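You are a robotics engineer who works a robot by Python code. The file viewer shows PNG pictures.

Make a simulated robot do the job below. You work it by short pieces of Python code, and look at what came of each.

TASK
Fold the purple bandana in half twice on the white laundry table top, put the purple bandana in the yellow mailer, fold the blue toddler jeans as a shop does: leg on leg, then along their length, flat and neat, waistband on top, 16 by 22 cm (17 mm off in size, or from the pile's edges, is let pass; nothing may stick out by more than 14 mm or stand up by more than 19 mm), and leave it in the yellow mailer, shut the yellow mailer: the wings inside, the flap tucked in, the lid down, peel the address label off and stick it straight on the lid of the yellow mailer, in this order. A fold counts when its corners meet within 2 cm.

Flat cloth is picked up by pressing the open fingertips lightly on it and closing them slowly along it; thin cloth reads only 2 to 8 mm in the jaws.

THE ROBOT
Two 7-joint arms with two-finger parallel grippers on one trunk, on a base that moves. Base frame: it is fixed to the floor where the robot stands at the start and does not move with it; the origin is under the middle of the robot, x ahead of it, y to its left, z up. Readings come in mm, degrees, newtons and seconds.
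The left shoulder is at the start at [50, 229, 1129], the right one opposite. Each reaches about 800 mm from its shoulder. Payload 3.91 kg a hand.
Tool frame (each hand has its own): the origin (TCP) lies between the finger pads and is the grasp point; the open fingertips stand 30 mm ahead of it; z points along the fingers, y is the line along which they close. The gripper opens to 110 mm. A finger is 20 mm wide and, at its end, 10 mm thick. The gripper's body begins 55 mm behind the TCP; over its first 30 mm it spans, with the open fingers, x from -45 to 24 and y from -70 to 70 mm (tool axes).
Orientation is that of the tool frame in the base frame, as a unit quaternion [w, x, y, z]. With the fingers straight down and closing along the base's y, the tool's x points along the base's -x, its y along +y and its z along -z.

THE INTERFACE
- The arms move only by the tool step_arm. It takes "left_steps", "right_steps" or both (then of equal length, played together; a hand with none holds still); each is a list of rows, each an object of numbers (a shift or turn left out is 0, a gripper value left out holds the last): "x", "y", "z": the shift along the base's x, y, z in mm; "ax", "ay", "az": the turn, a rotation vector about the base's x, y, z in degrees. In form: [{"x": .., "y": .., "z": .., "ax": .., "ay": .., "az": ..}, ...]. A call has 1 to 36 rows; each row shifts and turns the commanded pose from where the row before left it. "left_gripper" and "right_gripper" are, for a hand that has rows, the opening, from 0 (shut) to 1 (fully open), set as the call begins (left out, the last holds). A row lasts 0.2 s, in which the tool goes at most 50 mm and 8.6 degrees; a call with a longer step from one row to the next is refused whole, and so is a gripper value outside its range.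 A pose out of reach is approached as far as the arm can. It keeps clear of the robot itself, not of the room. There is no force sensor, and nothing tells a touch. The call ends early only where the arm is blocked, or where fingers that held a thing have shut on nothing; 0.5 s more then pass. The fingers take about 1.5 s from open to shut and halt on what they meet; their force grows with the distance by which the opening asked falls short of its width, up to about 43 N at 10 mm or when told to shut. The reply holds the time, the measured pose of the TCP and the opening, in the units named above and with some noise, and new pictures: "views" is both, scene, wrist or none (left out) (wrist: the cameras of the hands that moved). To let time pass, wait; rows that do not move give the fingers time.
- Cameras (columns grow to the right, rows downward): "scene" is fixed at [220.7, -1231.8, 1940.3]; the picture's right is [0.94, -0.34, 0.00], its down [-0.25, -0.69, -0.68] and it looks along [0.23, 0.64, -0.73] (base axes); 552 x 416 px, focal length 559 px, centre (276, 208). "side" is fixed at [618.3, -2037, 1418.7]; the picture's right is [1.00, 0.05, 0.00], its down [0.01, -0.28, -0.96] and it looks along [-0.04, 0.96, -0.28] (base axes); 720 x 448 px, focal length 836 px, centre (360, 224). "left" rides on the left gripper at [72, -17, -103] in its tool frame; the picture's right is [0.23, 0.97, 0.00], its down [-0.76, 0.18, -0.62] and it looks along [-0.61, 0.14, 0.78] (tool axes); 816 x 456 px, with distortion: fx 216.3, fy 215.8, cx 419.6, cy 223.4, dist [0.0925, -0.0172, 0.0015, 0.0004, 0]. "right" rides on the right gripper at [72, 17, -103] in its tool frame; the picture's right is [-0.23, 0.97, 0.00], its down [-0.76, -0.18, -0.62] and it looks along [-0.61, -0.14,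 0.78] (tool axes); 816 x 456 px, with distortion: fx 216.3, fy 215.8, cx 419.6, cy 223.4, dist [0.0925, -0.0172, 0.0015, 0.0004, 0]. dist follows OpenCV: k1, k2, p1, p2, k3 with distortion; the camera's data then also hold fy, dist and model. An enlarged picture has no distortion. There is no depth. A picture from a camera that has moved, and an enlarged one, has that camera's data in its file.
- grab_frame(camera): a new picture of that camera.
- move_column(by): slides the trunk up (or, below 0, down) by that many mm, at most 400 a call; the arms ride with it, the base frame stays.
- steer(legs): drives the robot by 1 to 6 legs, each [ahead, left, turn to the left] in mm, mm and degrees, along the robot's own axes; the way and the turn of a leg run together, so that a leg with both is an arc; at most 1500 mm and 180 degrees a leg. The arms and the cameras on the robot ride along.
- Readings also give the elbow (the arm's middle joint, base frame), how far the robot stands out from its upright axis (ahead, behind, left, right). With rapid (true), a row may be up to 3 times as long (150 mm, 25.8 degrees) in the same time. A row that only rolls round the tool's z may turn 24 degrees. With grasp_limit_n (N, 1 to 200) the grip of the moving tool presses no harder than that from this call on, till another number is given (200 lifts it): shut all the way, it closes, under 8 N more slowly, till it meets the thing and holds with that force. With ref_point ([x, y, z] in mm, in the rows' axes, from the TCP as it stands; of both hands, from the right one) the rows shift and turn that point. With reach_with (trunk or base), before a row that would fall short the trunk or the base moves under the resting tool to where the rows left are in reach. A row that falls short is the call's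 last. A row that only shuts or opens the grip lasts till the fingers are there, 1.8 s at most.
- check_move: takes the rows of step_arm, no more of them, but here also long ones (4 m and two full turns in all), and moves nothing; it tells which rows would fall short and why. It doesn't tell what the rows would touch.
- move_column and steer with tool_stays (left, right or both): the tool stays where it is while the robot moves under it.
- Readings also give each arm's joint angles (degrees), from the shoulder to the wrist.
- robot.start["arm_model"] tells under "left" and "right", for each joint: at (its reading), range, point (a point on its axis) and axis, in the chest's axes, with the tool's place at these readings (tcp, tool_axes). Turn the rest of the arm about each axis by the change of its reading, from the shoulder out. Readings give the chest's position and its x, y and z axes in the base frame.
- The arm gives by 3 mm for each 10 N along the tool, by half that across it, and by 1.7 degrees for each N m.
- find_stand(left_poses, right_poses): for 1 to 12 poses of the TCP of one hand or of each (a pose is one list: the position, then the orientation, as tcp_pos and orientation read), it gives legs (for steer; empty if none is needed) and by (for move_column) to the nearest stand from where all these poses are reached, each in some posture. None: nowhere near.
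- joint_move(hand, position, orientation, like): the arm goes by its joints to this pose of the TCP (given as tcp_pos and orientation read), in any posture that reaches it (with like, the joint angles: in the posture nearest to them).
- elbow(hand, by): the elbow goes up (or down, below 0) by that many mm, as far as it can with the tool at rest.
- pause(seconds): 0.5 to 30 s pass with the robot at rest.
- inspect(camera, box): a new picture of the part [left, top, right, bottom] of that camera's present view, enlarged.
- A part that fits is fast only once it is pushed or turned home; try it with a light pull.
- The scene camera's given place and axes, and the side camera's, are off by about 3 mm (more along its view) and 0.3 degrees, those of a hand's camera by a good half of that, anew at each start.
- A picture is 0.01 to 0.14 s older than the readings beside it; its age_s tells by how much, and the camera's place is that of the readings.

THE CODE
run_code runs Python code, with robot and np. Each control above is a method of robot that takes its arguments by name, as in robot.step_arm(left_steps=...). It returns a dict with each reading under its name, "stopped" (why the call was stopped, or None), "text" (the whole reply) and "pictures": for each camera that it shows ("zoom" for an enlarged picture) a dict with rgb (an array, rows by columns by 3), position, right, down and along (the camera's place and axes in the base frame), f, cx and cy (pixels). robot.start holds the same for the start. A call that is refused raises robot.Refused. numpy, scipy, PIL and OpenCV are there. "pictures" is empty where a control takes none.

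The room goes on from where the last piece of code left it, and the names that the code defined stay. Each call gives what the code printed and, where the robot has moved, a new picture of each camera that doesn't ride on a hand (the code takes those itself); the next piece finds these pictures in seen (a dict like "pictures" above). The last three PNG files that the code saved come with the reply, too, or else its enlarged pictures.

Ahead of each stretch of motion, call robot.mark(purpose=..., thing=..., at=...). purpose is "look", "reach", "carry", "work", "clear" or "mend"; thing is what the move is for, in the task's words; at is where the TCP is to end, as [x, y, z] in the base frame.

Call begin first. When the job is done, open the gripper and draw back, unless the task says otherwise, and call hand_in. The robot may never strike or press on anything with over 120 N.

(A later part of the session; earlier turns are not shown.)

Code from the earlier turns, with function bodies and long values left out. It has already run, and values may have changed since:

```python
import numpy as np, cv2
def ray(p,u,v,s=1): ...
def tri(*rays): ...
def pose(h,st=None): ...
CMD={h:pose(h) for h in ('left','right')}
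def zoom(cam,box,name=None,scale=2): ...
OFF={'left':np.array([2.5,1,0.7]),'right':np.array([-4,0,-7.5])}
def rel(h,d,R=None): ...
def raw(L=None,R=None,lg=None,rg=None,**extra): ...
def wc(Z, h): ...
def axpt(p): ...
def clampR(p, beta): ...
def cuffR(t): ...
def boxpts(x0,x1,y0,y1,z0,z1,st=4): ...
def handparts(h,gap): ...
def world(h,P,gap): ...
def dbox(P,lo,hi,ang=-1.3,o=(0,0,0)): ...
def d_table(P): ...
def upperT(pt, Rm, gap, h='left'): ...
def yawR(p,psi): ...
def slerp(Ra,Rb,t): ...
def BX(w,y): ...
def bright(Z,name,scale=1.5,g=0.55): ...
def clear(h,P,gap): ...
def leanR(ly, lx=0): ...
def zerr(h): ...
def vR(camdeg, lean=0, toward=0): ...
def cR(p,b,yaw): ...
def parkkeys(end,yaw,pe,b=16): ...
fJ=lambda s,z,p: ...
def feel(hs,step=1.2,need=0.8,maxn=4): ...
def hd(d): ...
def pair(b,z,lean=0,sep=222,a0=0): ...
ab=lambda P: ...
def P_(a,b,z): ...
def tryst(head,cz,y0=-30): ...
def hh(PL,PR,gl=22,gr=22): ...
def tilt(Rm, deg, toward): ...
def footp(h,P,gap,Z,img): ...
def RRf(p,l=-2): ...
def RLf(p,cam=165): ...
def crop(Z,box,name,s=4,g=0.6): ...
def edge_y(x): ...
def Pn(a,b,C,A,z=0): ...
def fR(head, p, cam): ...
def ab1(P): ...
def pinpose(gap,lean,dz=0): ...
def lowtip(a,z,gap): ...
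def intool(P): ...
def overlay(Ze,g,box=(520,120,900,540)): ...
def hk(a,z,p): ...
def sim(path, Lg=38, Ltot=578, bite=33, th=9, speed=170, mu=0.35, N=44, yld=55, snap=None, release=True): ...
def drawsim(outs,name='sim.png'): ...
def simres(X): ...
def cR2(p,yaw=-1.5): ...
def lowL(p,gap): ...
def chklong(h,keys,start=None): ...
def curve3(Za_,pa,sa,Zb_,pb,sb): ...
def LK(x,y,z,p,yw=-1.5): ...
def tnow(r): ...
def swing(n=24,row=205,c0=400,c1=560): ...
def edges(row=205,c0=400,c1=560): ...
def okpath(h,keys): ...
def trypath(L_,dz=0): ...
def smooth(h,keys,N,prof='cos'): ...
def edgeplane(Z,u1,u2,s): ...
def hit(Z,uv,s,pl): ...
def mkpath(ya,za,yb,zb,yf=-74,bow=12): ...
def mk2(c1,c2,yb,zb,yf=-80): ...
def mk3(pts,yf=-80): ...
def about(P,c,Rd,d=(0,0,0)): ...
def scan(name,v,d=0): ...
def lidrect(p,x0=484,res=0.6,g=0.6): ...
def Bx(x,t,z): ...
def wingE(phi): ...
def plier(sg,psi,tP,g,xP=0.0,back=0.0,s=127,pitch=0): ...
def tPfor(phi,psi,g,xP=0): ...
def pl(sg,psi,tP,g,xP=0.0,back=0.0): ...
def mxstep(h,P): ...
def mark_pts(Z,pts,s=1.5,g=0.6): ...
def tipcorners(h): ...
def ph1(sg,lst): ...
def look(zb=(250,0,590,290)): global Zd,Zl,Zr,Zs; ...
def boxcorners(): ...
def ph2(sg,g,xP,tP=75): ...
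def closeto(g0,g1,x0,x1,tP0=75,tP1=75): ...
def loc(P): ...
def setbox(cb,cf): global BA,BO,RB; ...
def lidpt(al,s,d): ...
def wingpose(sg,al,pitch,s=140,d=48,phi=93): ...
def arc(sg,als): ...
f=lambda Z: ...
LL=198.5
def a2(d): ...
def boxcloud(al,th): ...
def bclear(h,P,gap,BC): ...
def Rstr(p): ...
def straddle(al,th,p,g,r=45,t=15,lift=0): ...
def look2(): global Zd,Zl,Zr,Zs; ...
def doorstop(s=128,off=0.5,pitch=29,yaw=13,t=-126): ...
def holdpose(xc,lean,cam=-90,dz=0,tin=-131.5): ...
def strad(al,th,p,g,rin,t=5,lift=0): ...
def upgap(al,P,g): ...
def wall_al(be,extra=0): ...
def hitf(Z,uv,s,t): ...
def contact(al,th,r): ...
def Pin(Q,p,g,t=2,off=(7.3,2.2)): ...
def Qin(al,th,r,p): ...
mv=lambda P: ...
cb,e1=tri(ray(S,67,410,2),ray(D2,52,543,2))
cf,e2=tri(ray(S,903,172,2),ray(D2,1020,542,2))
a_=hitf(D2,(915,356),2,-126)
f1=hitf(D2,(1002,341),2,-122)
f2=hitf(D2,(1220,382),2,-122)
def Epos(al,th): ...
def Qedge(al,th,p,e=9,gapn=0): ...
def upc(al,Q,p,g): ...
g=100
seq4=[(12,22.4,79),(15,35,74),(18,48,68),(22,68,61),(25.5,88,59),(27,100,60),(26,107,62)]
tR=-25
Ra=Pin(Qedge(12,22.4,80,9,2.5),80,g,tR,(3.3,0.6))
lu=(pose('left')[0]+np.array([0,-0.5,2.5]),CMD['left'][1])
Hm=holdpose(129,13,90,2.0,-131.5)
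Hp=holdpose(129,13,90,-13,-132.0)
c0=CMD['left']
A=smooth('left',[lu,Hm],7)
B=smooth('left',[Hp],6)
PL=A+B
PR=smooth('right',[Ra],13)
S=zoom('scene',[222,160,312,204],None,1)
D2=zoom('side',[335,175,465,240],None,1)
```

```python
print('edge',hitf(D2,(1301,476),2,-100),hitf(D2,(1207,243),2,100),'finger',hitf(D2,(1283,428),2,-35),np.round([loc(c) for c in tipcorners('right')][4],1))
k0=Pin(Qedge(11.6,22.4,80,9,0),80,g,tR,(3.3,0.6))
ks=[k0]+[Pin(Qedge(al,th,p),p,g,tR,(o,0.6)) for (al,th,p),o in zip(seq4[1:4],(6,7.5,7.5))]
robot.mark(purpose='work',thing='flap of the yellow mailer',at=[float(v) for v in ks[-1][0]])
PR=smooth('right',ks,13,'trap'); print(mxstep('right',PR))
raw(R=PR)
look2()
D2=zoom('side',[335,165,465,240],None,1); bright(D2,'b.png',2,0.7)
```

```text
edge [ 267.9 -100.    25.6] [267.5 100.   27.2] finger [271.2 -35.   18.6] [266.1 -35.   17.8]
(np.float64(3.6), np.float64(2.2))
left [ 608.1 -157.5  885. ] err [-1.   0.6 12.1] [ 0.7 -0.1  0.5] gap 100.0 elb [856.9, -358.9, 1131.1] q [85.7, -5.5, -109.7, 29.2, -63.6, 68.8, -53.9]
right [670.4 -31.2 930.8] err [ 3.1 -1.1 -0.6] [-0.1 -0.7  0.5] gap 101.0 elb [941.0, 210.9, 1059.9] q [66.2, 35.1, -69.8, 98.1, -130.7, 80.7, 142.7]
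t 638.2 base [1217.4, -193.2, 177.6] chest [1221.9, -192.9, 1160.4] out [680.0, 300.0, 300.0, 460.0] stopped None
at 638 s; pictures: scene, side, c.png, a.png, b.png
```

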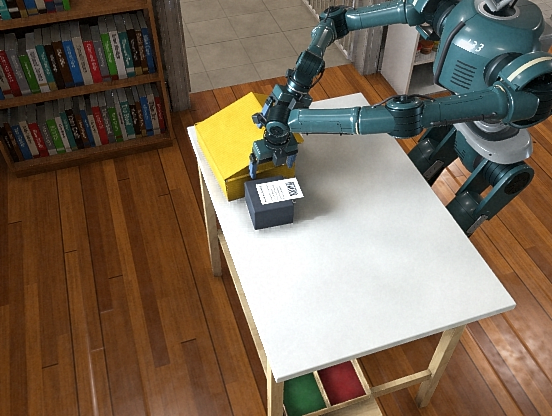

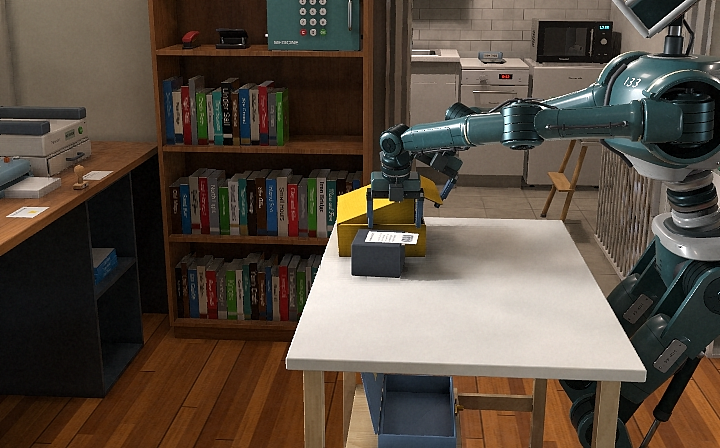

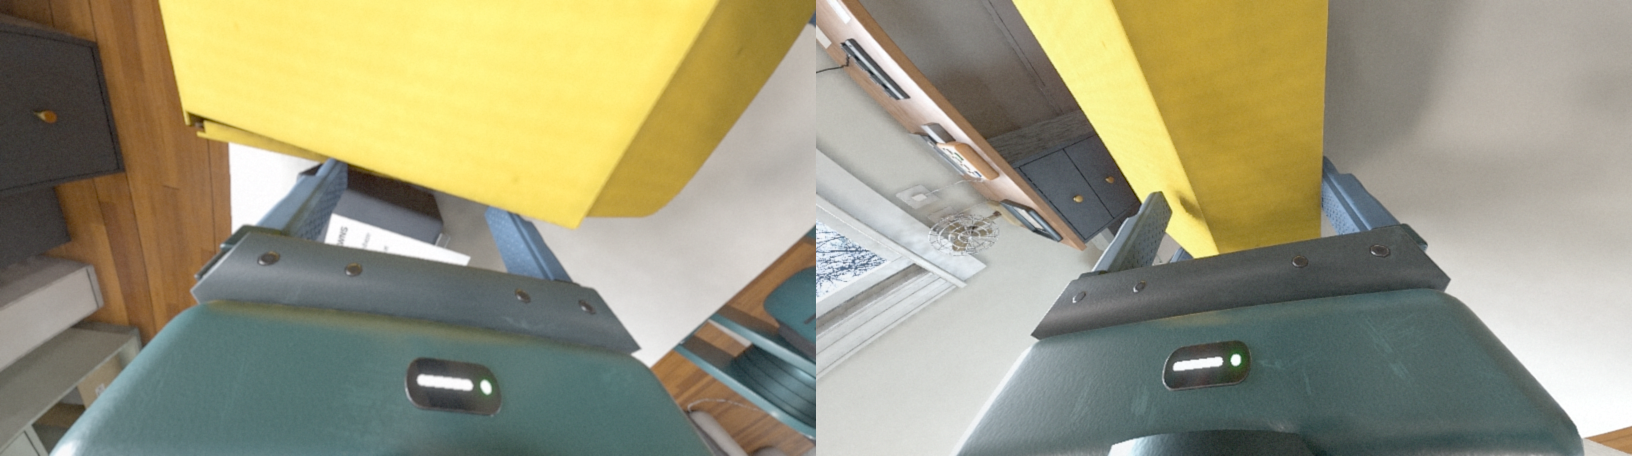

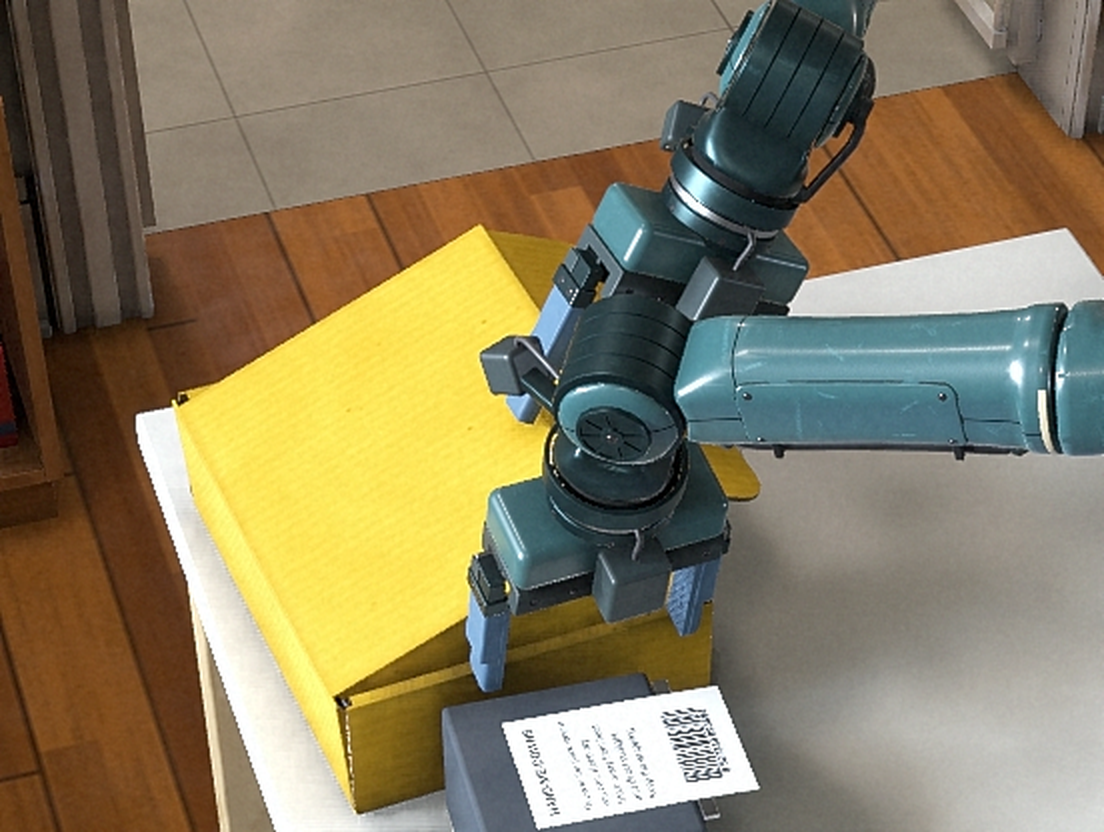

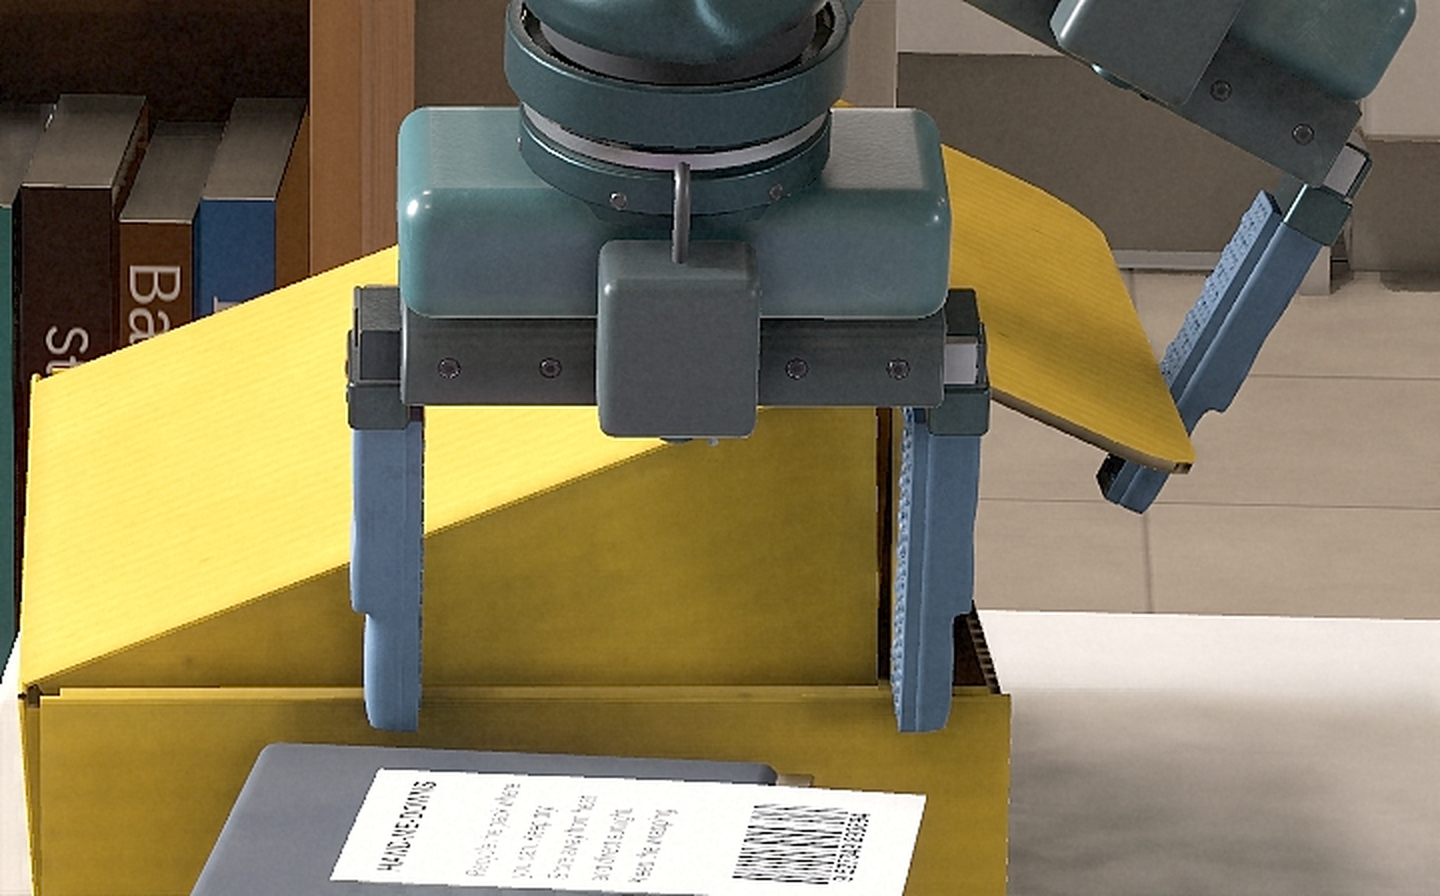

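```python
S=zoom('scene',[218,160,308,204],None,1); bright(S,'a.png',2,0.7)
D3=zoom('side',[328,212,378,262],None,1); bright(D3,'c.png',1.5,0.7)
print('edge',hitf(D2,(1194,458),2,-100),hitf(D2,(1104,234),2,100),'finger',hitf(D2,(1106,498),2,-35),np.round([loc(c) for c in tipcorners('right')][4],1))
f1=hitf(D2,(992,390),2,-122); f2=hitf(D2,(1120,445),2,-122); print(f1,f2,np.degrees(np.arctan2(*(f2-f1)[[2,0]])))
f1=hitf(D2,(30,682),2,-126); f2=hitf(D2,(660,442),2,-126); print(f1,f2,np.degrees(np.arctan2(*(f2-f1)[[2,0]])))
```

```text
edge [ 244.4 -100.    42. ] [242.7 100.   42.8] finger [231.9 -35.   15.3] [229.2 -36.1  14.3]
[ 198.7 -122.    62.9] [ 226.2 -122.    50.8] -23.749494492866763
[  -5.9 -126.    -0.5] [ 128.1 -126.    52.6] 21.61687076762059
at 638 s; pictures: a.png, c.png
```

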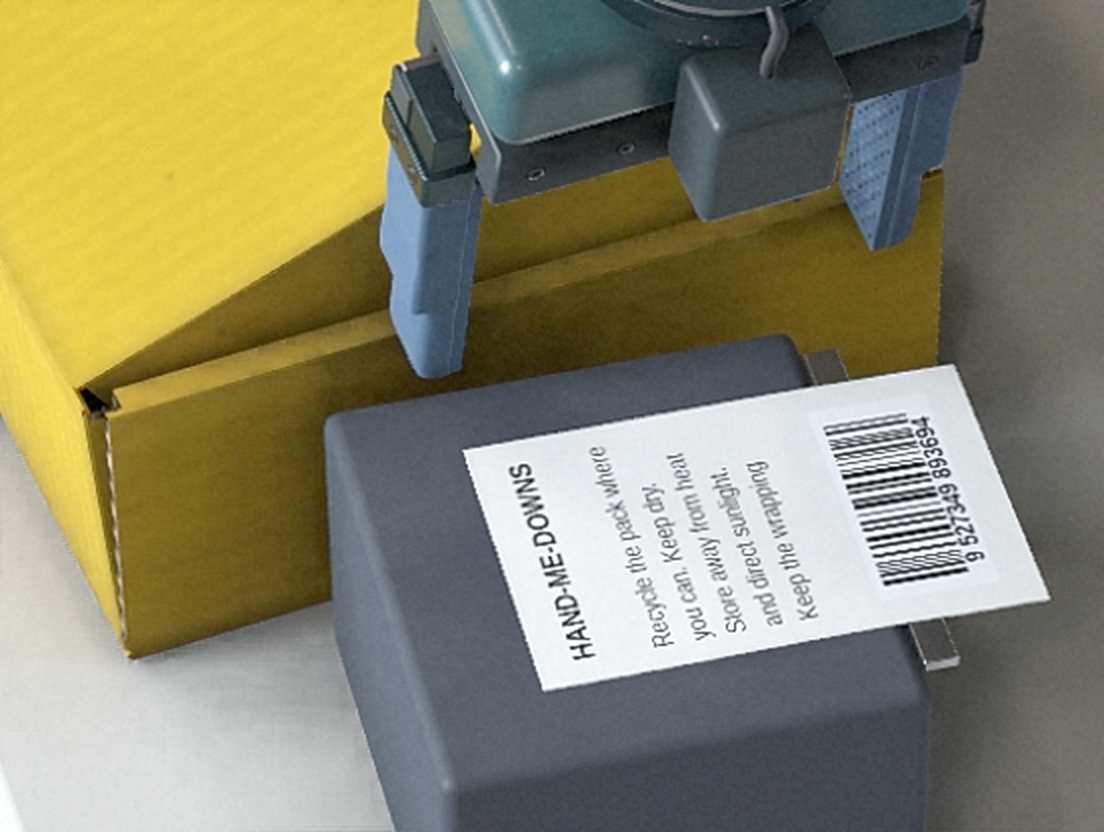

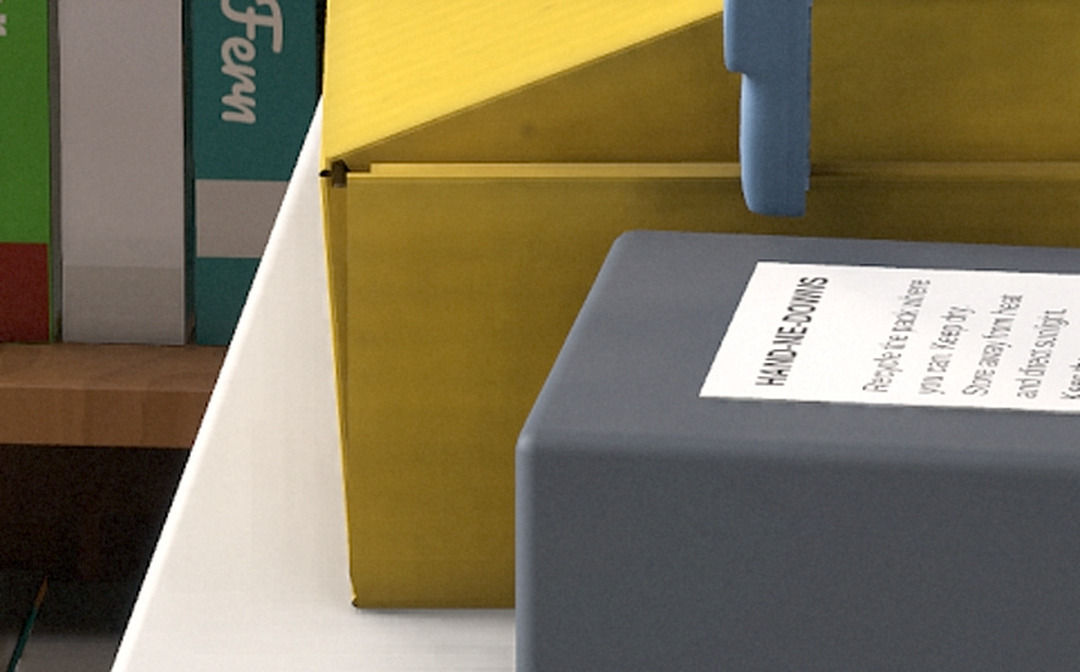

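```python
g=110
k1=Pin((254,19),63,g,tR,(3.3,0.6)); k2=Pin(Qedge(11.5,23,83,6,2.0),83,g,tR,(3.3,0.6))
print(Qedge(11.5,23,83,6,2.0),upc(11.5,Qedge(11.5,23,83,6,2.0),83,g))
robot.mark(purpose='mend',thing='flap of the yellow mailer',at=[float(v) for v in k2[0]])
PR=smooth('right',[k1,k2],12); PL=smooth('left',[rel('left',(0.5,-0.3,-3))],12); print(mxstep('right',PR))
raw(L=PL,R=PR,rg=g)
look2()
S=zoom('scene',[222,160,312,204],None,1); D2=zoom('side',[335,175,465,240],None,1)
bright(S,'a.png',2,0.7); bright(D2,'b.png',2,0.7)
```

```text
[268.65084328  19.26777614] -0.37809389101421265
(np.float64(8.2), np.float64(4.1))
left [ 608.1 -157.6  884.8] err [-1.5  0.8 14.9] [ 1.  -0.   0.5] gap 100.0 elb [857.1, -361.0, 1130.2] q [85.9, -5.2, -109.6, 29.7, -63.6, 68.7, -53.7]
right [686.5 -29.4 921.2] err [ 0.7 -0.3 -0. ] [-0.1  0.3  0.1] gap 110.2 elb [919.0, 184.0, 1072.1] q [70.4, 29.3, -70.0, 84.7, -113.0, 93.0, 135.1]
t 641.1 base [1217.4, -193.2, 177.6] chest [1221.6, -193.4, 1159.2] out [680.0, 300.0, 300.0, 430.0] stopped None
at 641 s; pictures: scene, side, c.png, a.png, b.png
```

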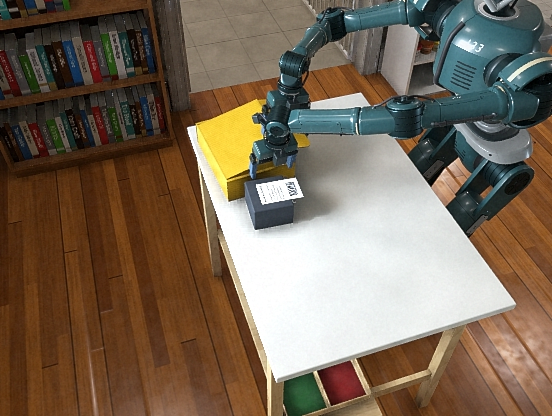

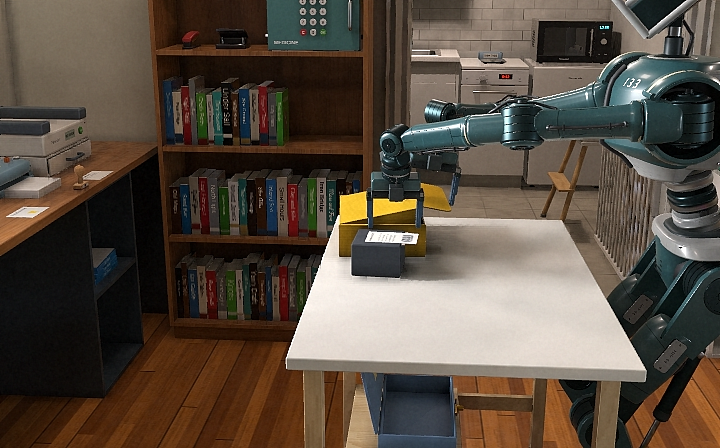

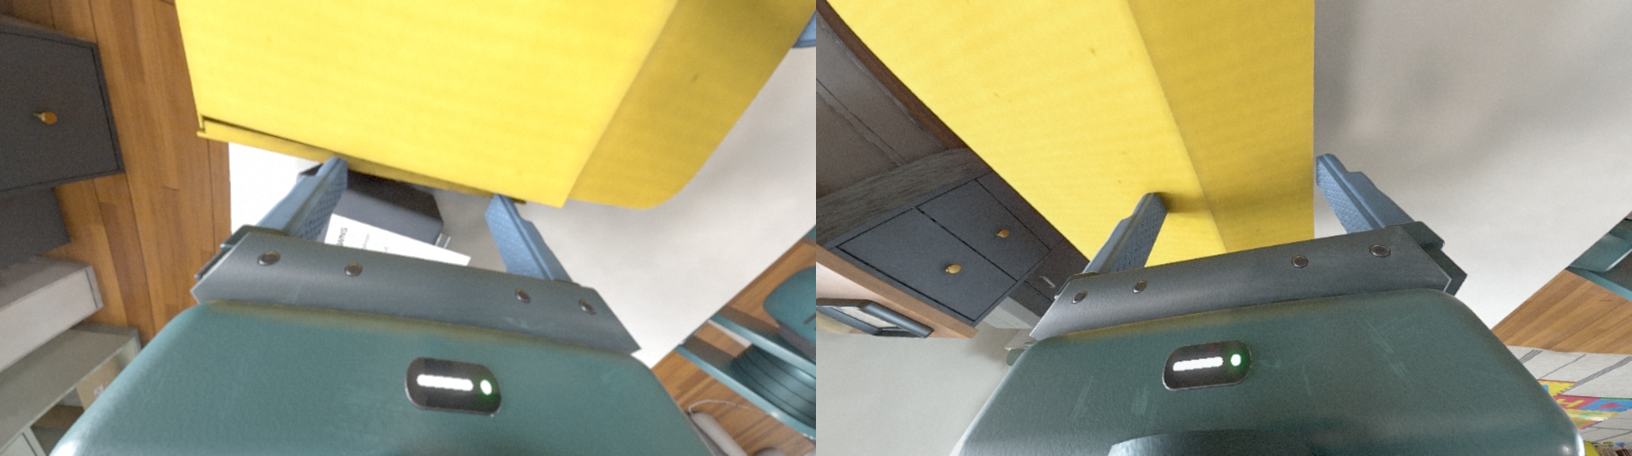

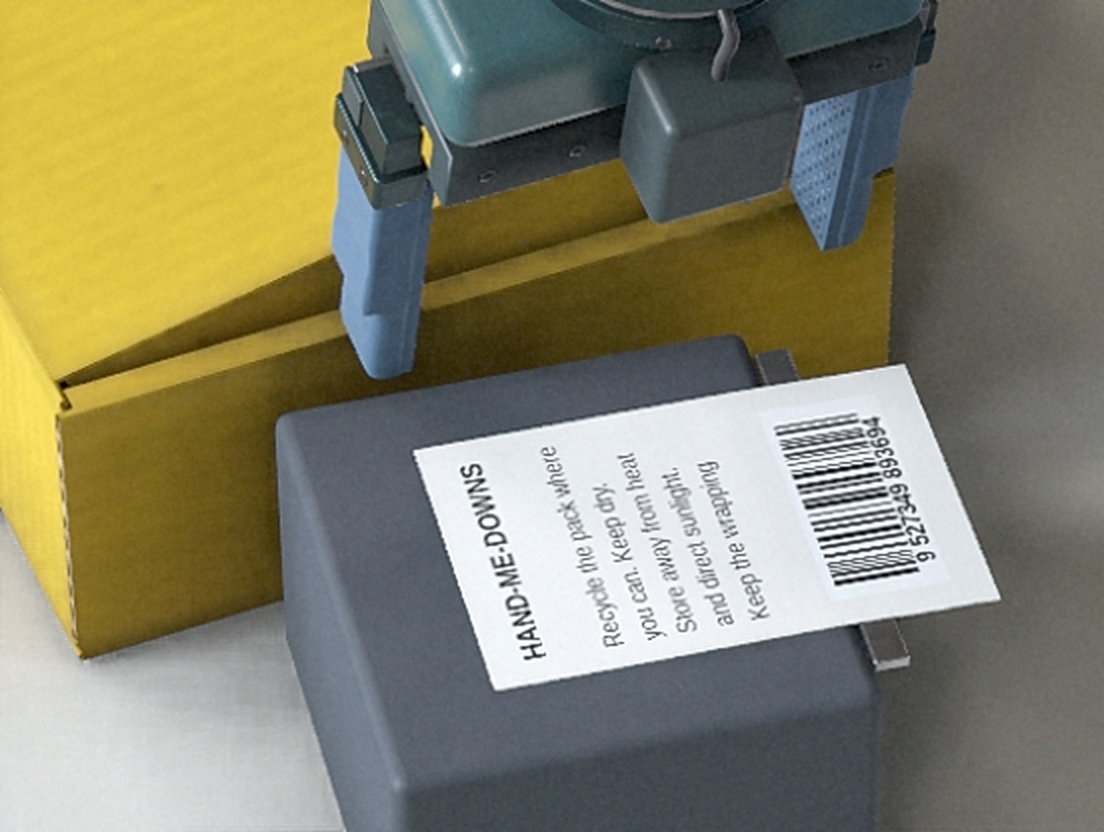

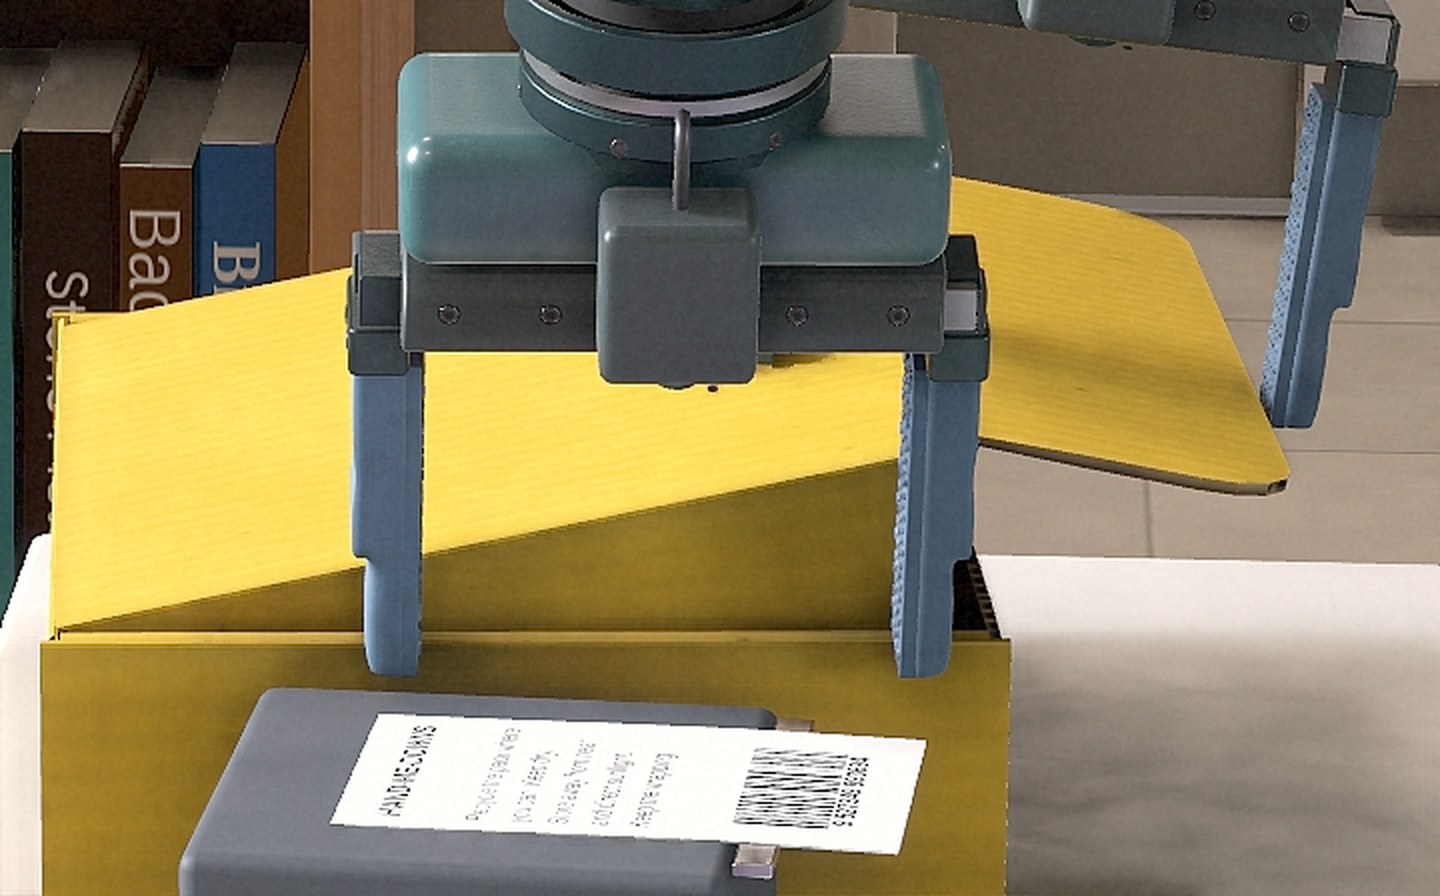

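```python
cb,e1=tri(ray(S,58,415,2),ray(D2,42,645,2)); cf,e2=tri(ray(S,893,171,2),ray(D2,1010,640,2))
print(cb,e1,cf,e2); setbox(cb,cf)
print('edge',hitf(D2,(1290,473),2,-100),hitf(D2,(1190,243),2,100),'finger',hitf(D2,(1275,426),2,-35),np.round([loc(c) for c in tipcorners('right')][4],1))
seq5=[(11.6,22.4,83,4,0),(13.5,35,77,8,-2),(15.5,45,73,8,-4.5),(18,60,69,8,-4.5),(20.5,75,67,7.5,-4.5),(22.5,90,67,7,-4.5),(23.5,103,69,7,-4.5)]
KS=[]
for al,th,p,o,hs in seq5:
    Q=Qedge(al,th,p,6.5); P=Pin(Q+np.array([hs,0]),p,g,tR,(o,0.8)); KS.append(P)
    print(al,th,p,'E',Epos(al,th).round(1),'Q',(Q+np.array([hs,0])).round(1),'outer',(Q+np.array([hs,0])+10*a2(p-90)).round(1),'up',round(upc(al,Q,p,g),1),hh(CMD['left'],P,100,g))
print(okpath('right',KS)[:100])
robot.mark(purpose='work',thing='flap of the yellow mailer',at=[float(v) for v in KS[4][0]])
PR=smooth('right',KS[:5],12,'trap'); print(mxstep('right',PR))
raw(R=PR)
look2()
D2=zoom('side',[335,165,465,240],None,1); bright(D2,'b.png',2,0.7)
```

```text
[ 473.1 -155.2  857.5] [0.1, 0.1] [ 678.6 -143.3  858.3] [0.0, 0.0]
BO [465.7 -17.6 858.5] BA 3.45 len 205.8
edge [ 268.1 -100.    25.8] [267.5 100.   26.7] finger [272.5 -35.   18.6] [268.8 -37.   18.4]
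11.6 22.4 83 E [267.4  26.7] Q [266.7  20.2] outer [276.6  19. ] up 0.7 (28, 'cam', 'rail')
13.5 35 77 E [262.3  20.4] Q [259.   14.1] outer [268.8  11.8] up 1.3 (27, 'cam', 'rail')
15.5 45 73 E [256.3  18.2] Q [250.2  11.9] outer [259.7   9. ] up 2.2 (27, 'cam', 'rail')
18 60 69 E [244.8  14. ] Q [238.4   7.8] outer [247.8   4.2] up 1.4 (27, 'cam', 'rail')
20.5 75 67 E [230.5  12. ] Q [224.1   5.7] outer [233.3   1.8] up 0.9 (26, 'cam', 'rail')
22.5 90 67 E [213.9  10.6] Q [207.7   4.3] outer [216.9   0.4] up 1.3 (25, 'cam', 'rail')
23.5 103 69 E [198.4   9.6] Q [192.6   3.2] outer [202.   -0.4] up 1.5 (18, 'cam', 'back')
every row is in reach
(np.float64(6.2), np.float64(2.3))
left [ 608.  -157.7  884.8] err [-1.6  0.7 14.9] [0.9 0.  0.5] gap 100.0 elb [856.9, -360.0, 1129.9] q [85.8, -5.2, -109.6, 29.6, -63.6, 68.6, -53.7]
right [649.4 -30.9 919.6] err [ 3.3 -0.7 -0.5] [-0.2 -0.7  0.5] gap 110.2 elb [926.1, 191.1, 1065.0] q [68.7, 30.9, -70.7, 87.5, -124.6, 81.1, 136.5]
t 643.8 base [1217.3, -193.2, 177.6] chest [1221.9, -193.3, 1159.2] out [680.0, 300.0, 300.0, 440.0] stopped None
at 644 s; pictures: scene, side, c.png, a.png, b.png
```

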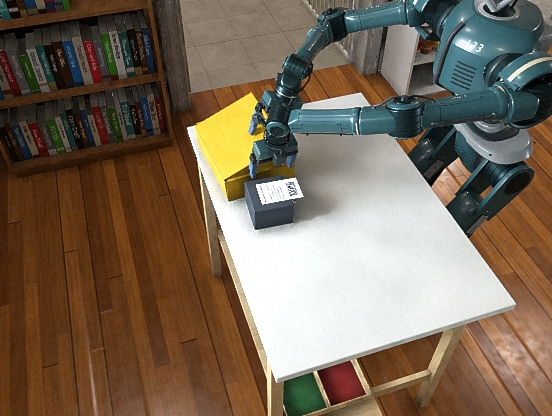

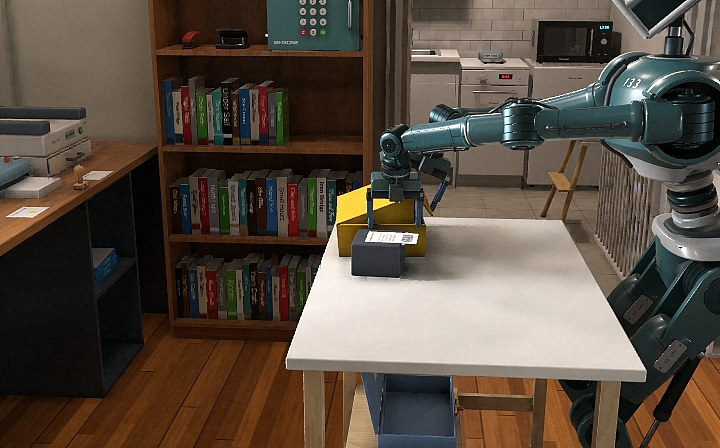

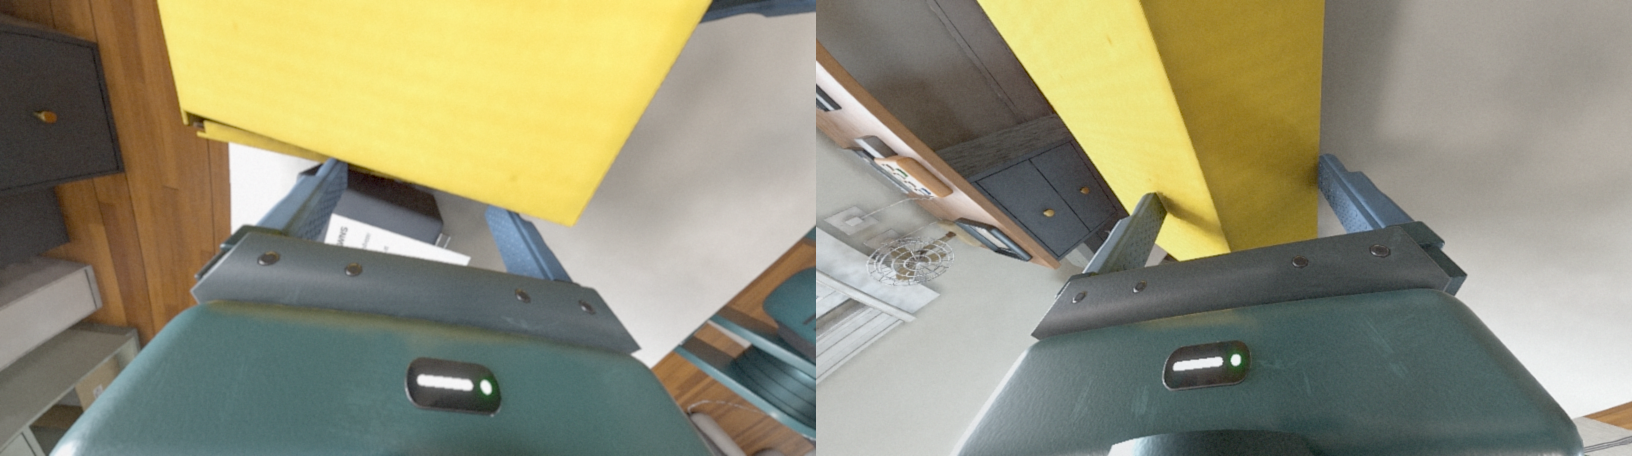

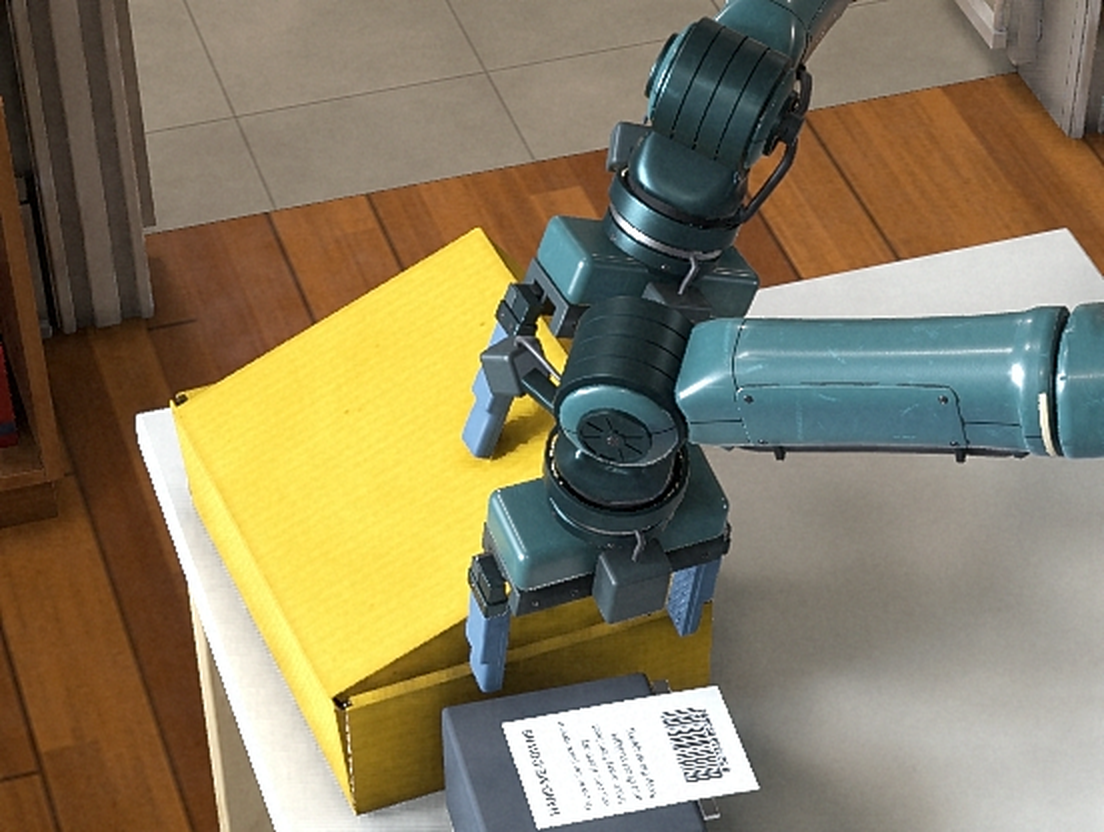

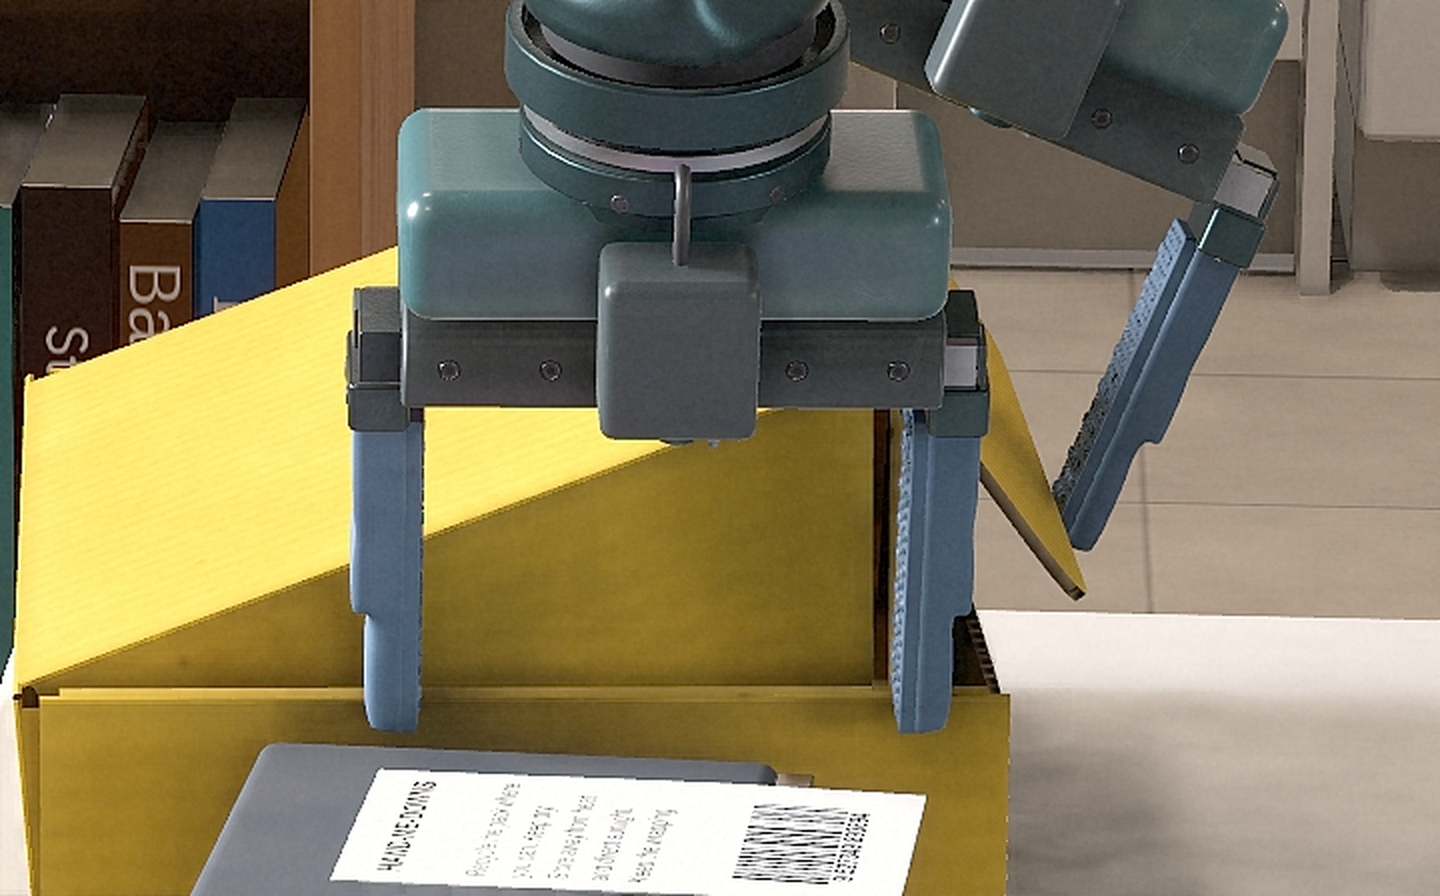

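```python
print('edge',hitf(D2,(1086,592),2,-100),hitf(D2,(1074,599),2,-100),'finger outer',hitf(D2,(1090,549),2,-35),np.round([loc(c) for c in tipcorners('right')][4:6],1))
f1=hitf(D2,(24,683),2,-126); f2=hitf(D2,(660,443),2,-126); print(f1,f2,np.degrees(np.arctan2(*(f2-f1)[[2,0]])))
print('front wall top near/far',hitf(D2,(1001,693),2,-130),hitf(D2,(975,617),2,0))
print(loc(CMD['right'][0]+OFF['right']+CMD['right'][1]@np.array([0,-55,30])).round(1),loc(CMD['right'][0]+OFF['right']+CMD['right'][1]@np.array([0,55,30])).round(1))
```

```text
edge [ 224.4 -100.    11.6] [ 221.8 -100.    10.1] finger outer [231.6 -35.    3.1] [[220.6 -35.8   4.8]
 [229.8 -35.7   1. ]]
[  -5.  -126.    -0.6] [ 130.4 -126.    52.2] 21.30357982098721
front wall top near/far [ 203.7 -130.    -2.2] [209.4  -0.  -22.8]
[115.3 -25.   47.9] [216.6 -25.    4.9]
at 644 s; pictures: none, as the robot has not moved
```

```python
kA=Pin((209,4.3),67,g,tR,(6.4,0.4)); kB=Pin((195.6,3.6),68,g,tR,(6.2,0.4))
robot.mark(purpose='work',thing='flap of the yellow mailer',at=[float(v) for v in kB[0]])
raw(R=smooth('right',[kA,kB],7))
look2()
D2=zoom('side',[400,180,450,230],None,1); bright(D2,'b.png',2,0.7)
Zr2=wc(zoom('right',[400,0,620,250],None,1),'right'); bright(Zr2,'a.png',2,0.7)
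```

```text
left [ 607.9 -157.7  884.8] err [-1.7  0.7 14.9] [0.9 0.  0.6] gap 100.0 elb [857.1, -361.0, 1130.0] q [85.9, -5.2, -109.6, 29.6, -63.6, 68.6, -53.6]
right [620.6 -32.4 916.9] err [ 2.5 -0.5 -0.8] [-0.4 -0.1  0.3] gap 110.2 elb [914.0, 170.9, 1068.0] q [70.0, 26.7, -70.5, 78.0, -123.6, 79.3, 131.7]
t 645.5 base [1217.4, -193.2, 177.6] chest [1221.7, -193.3, 1159.2] out [680.0, 300.0, 300.0, 420.0] stopped None
at 645 s; pictures: scene, side, c.png, b.png, a.png
```

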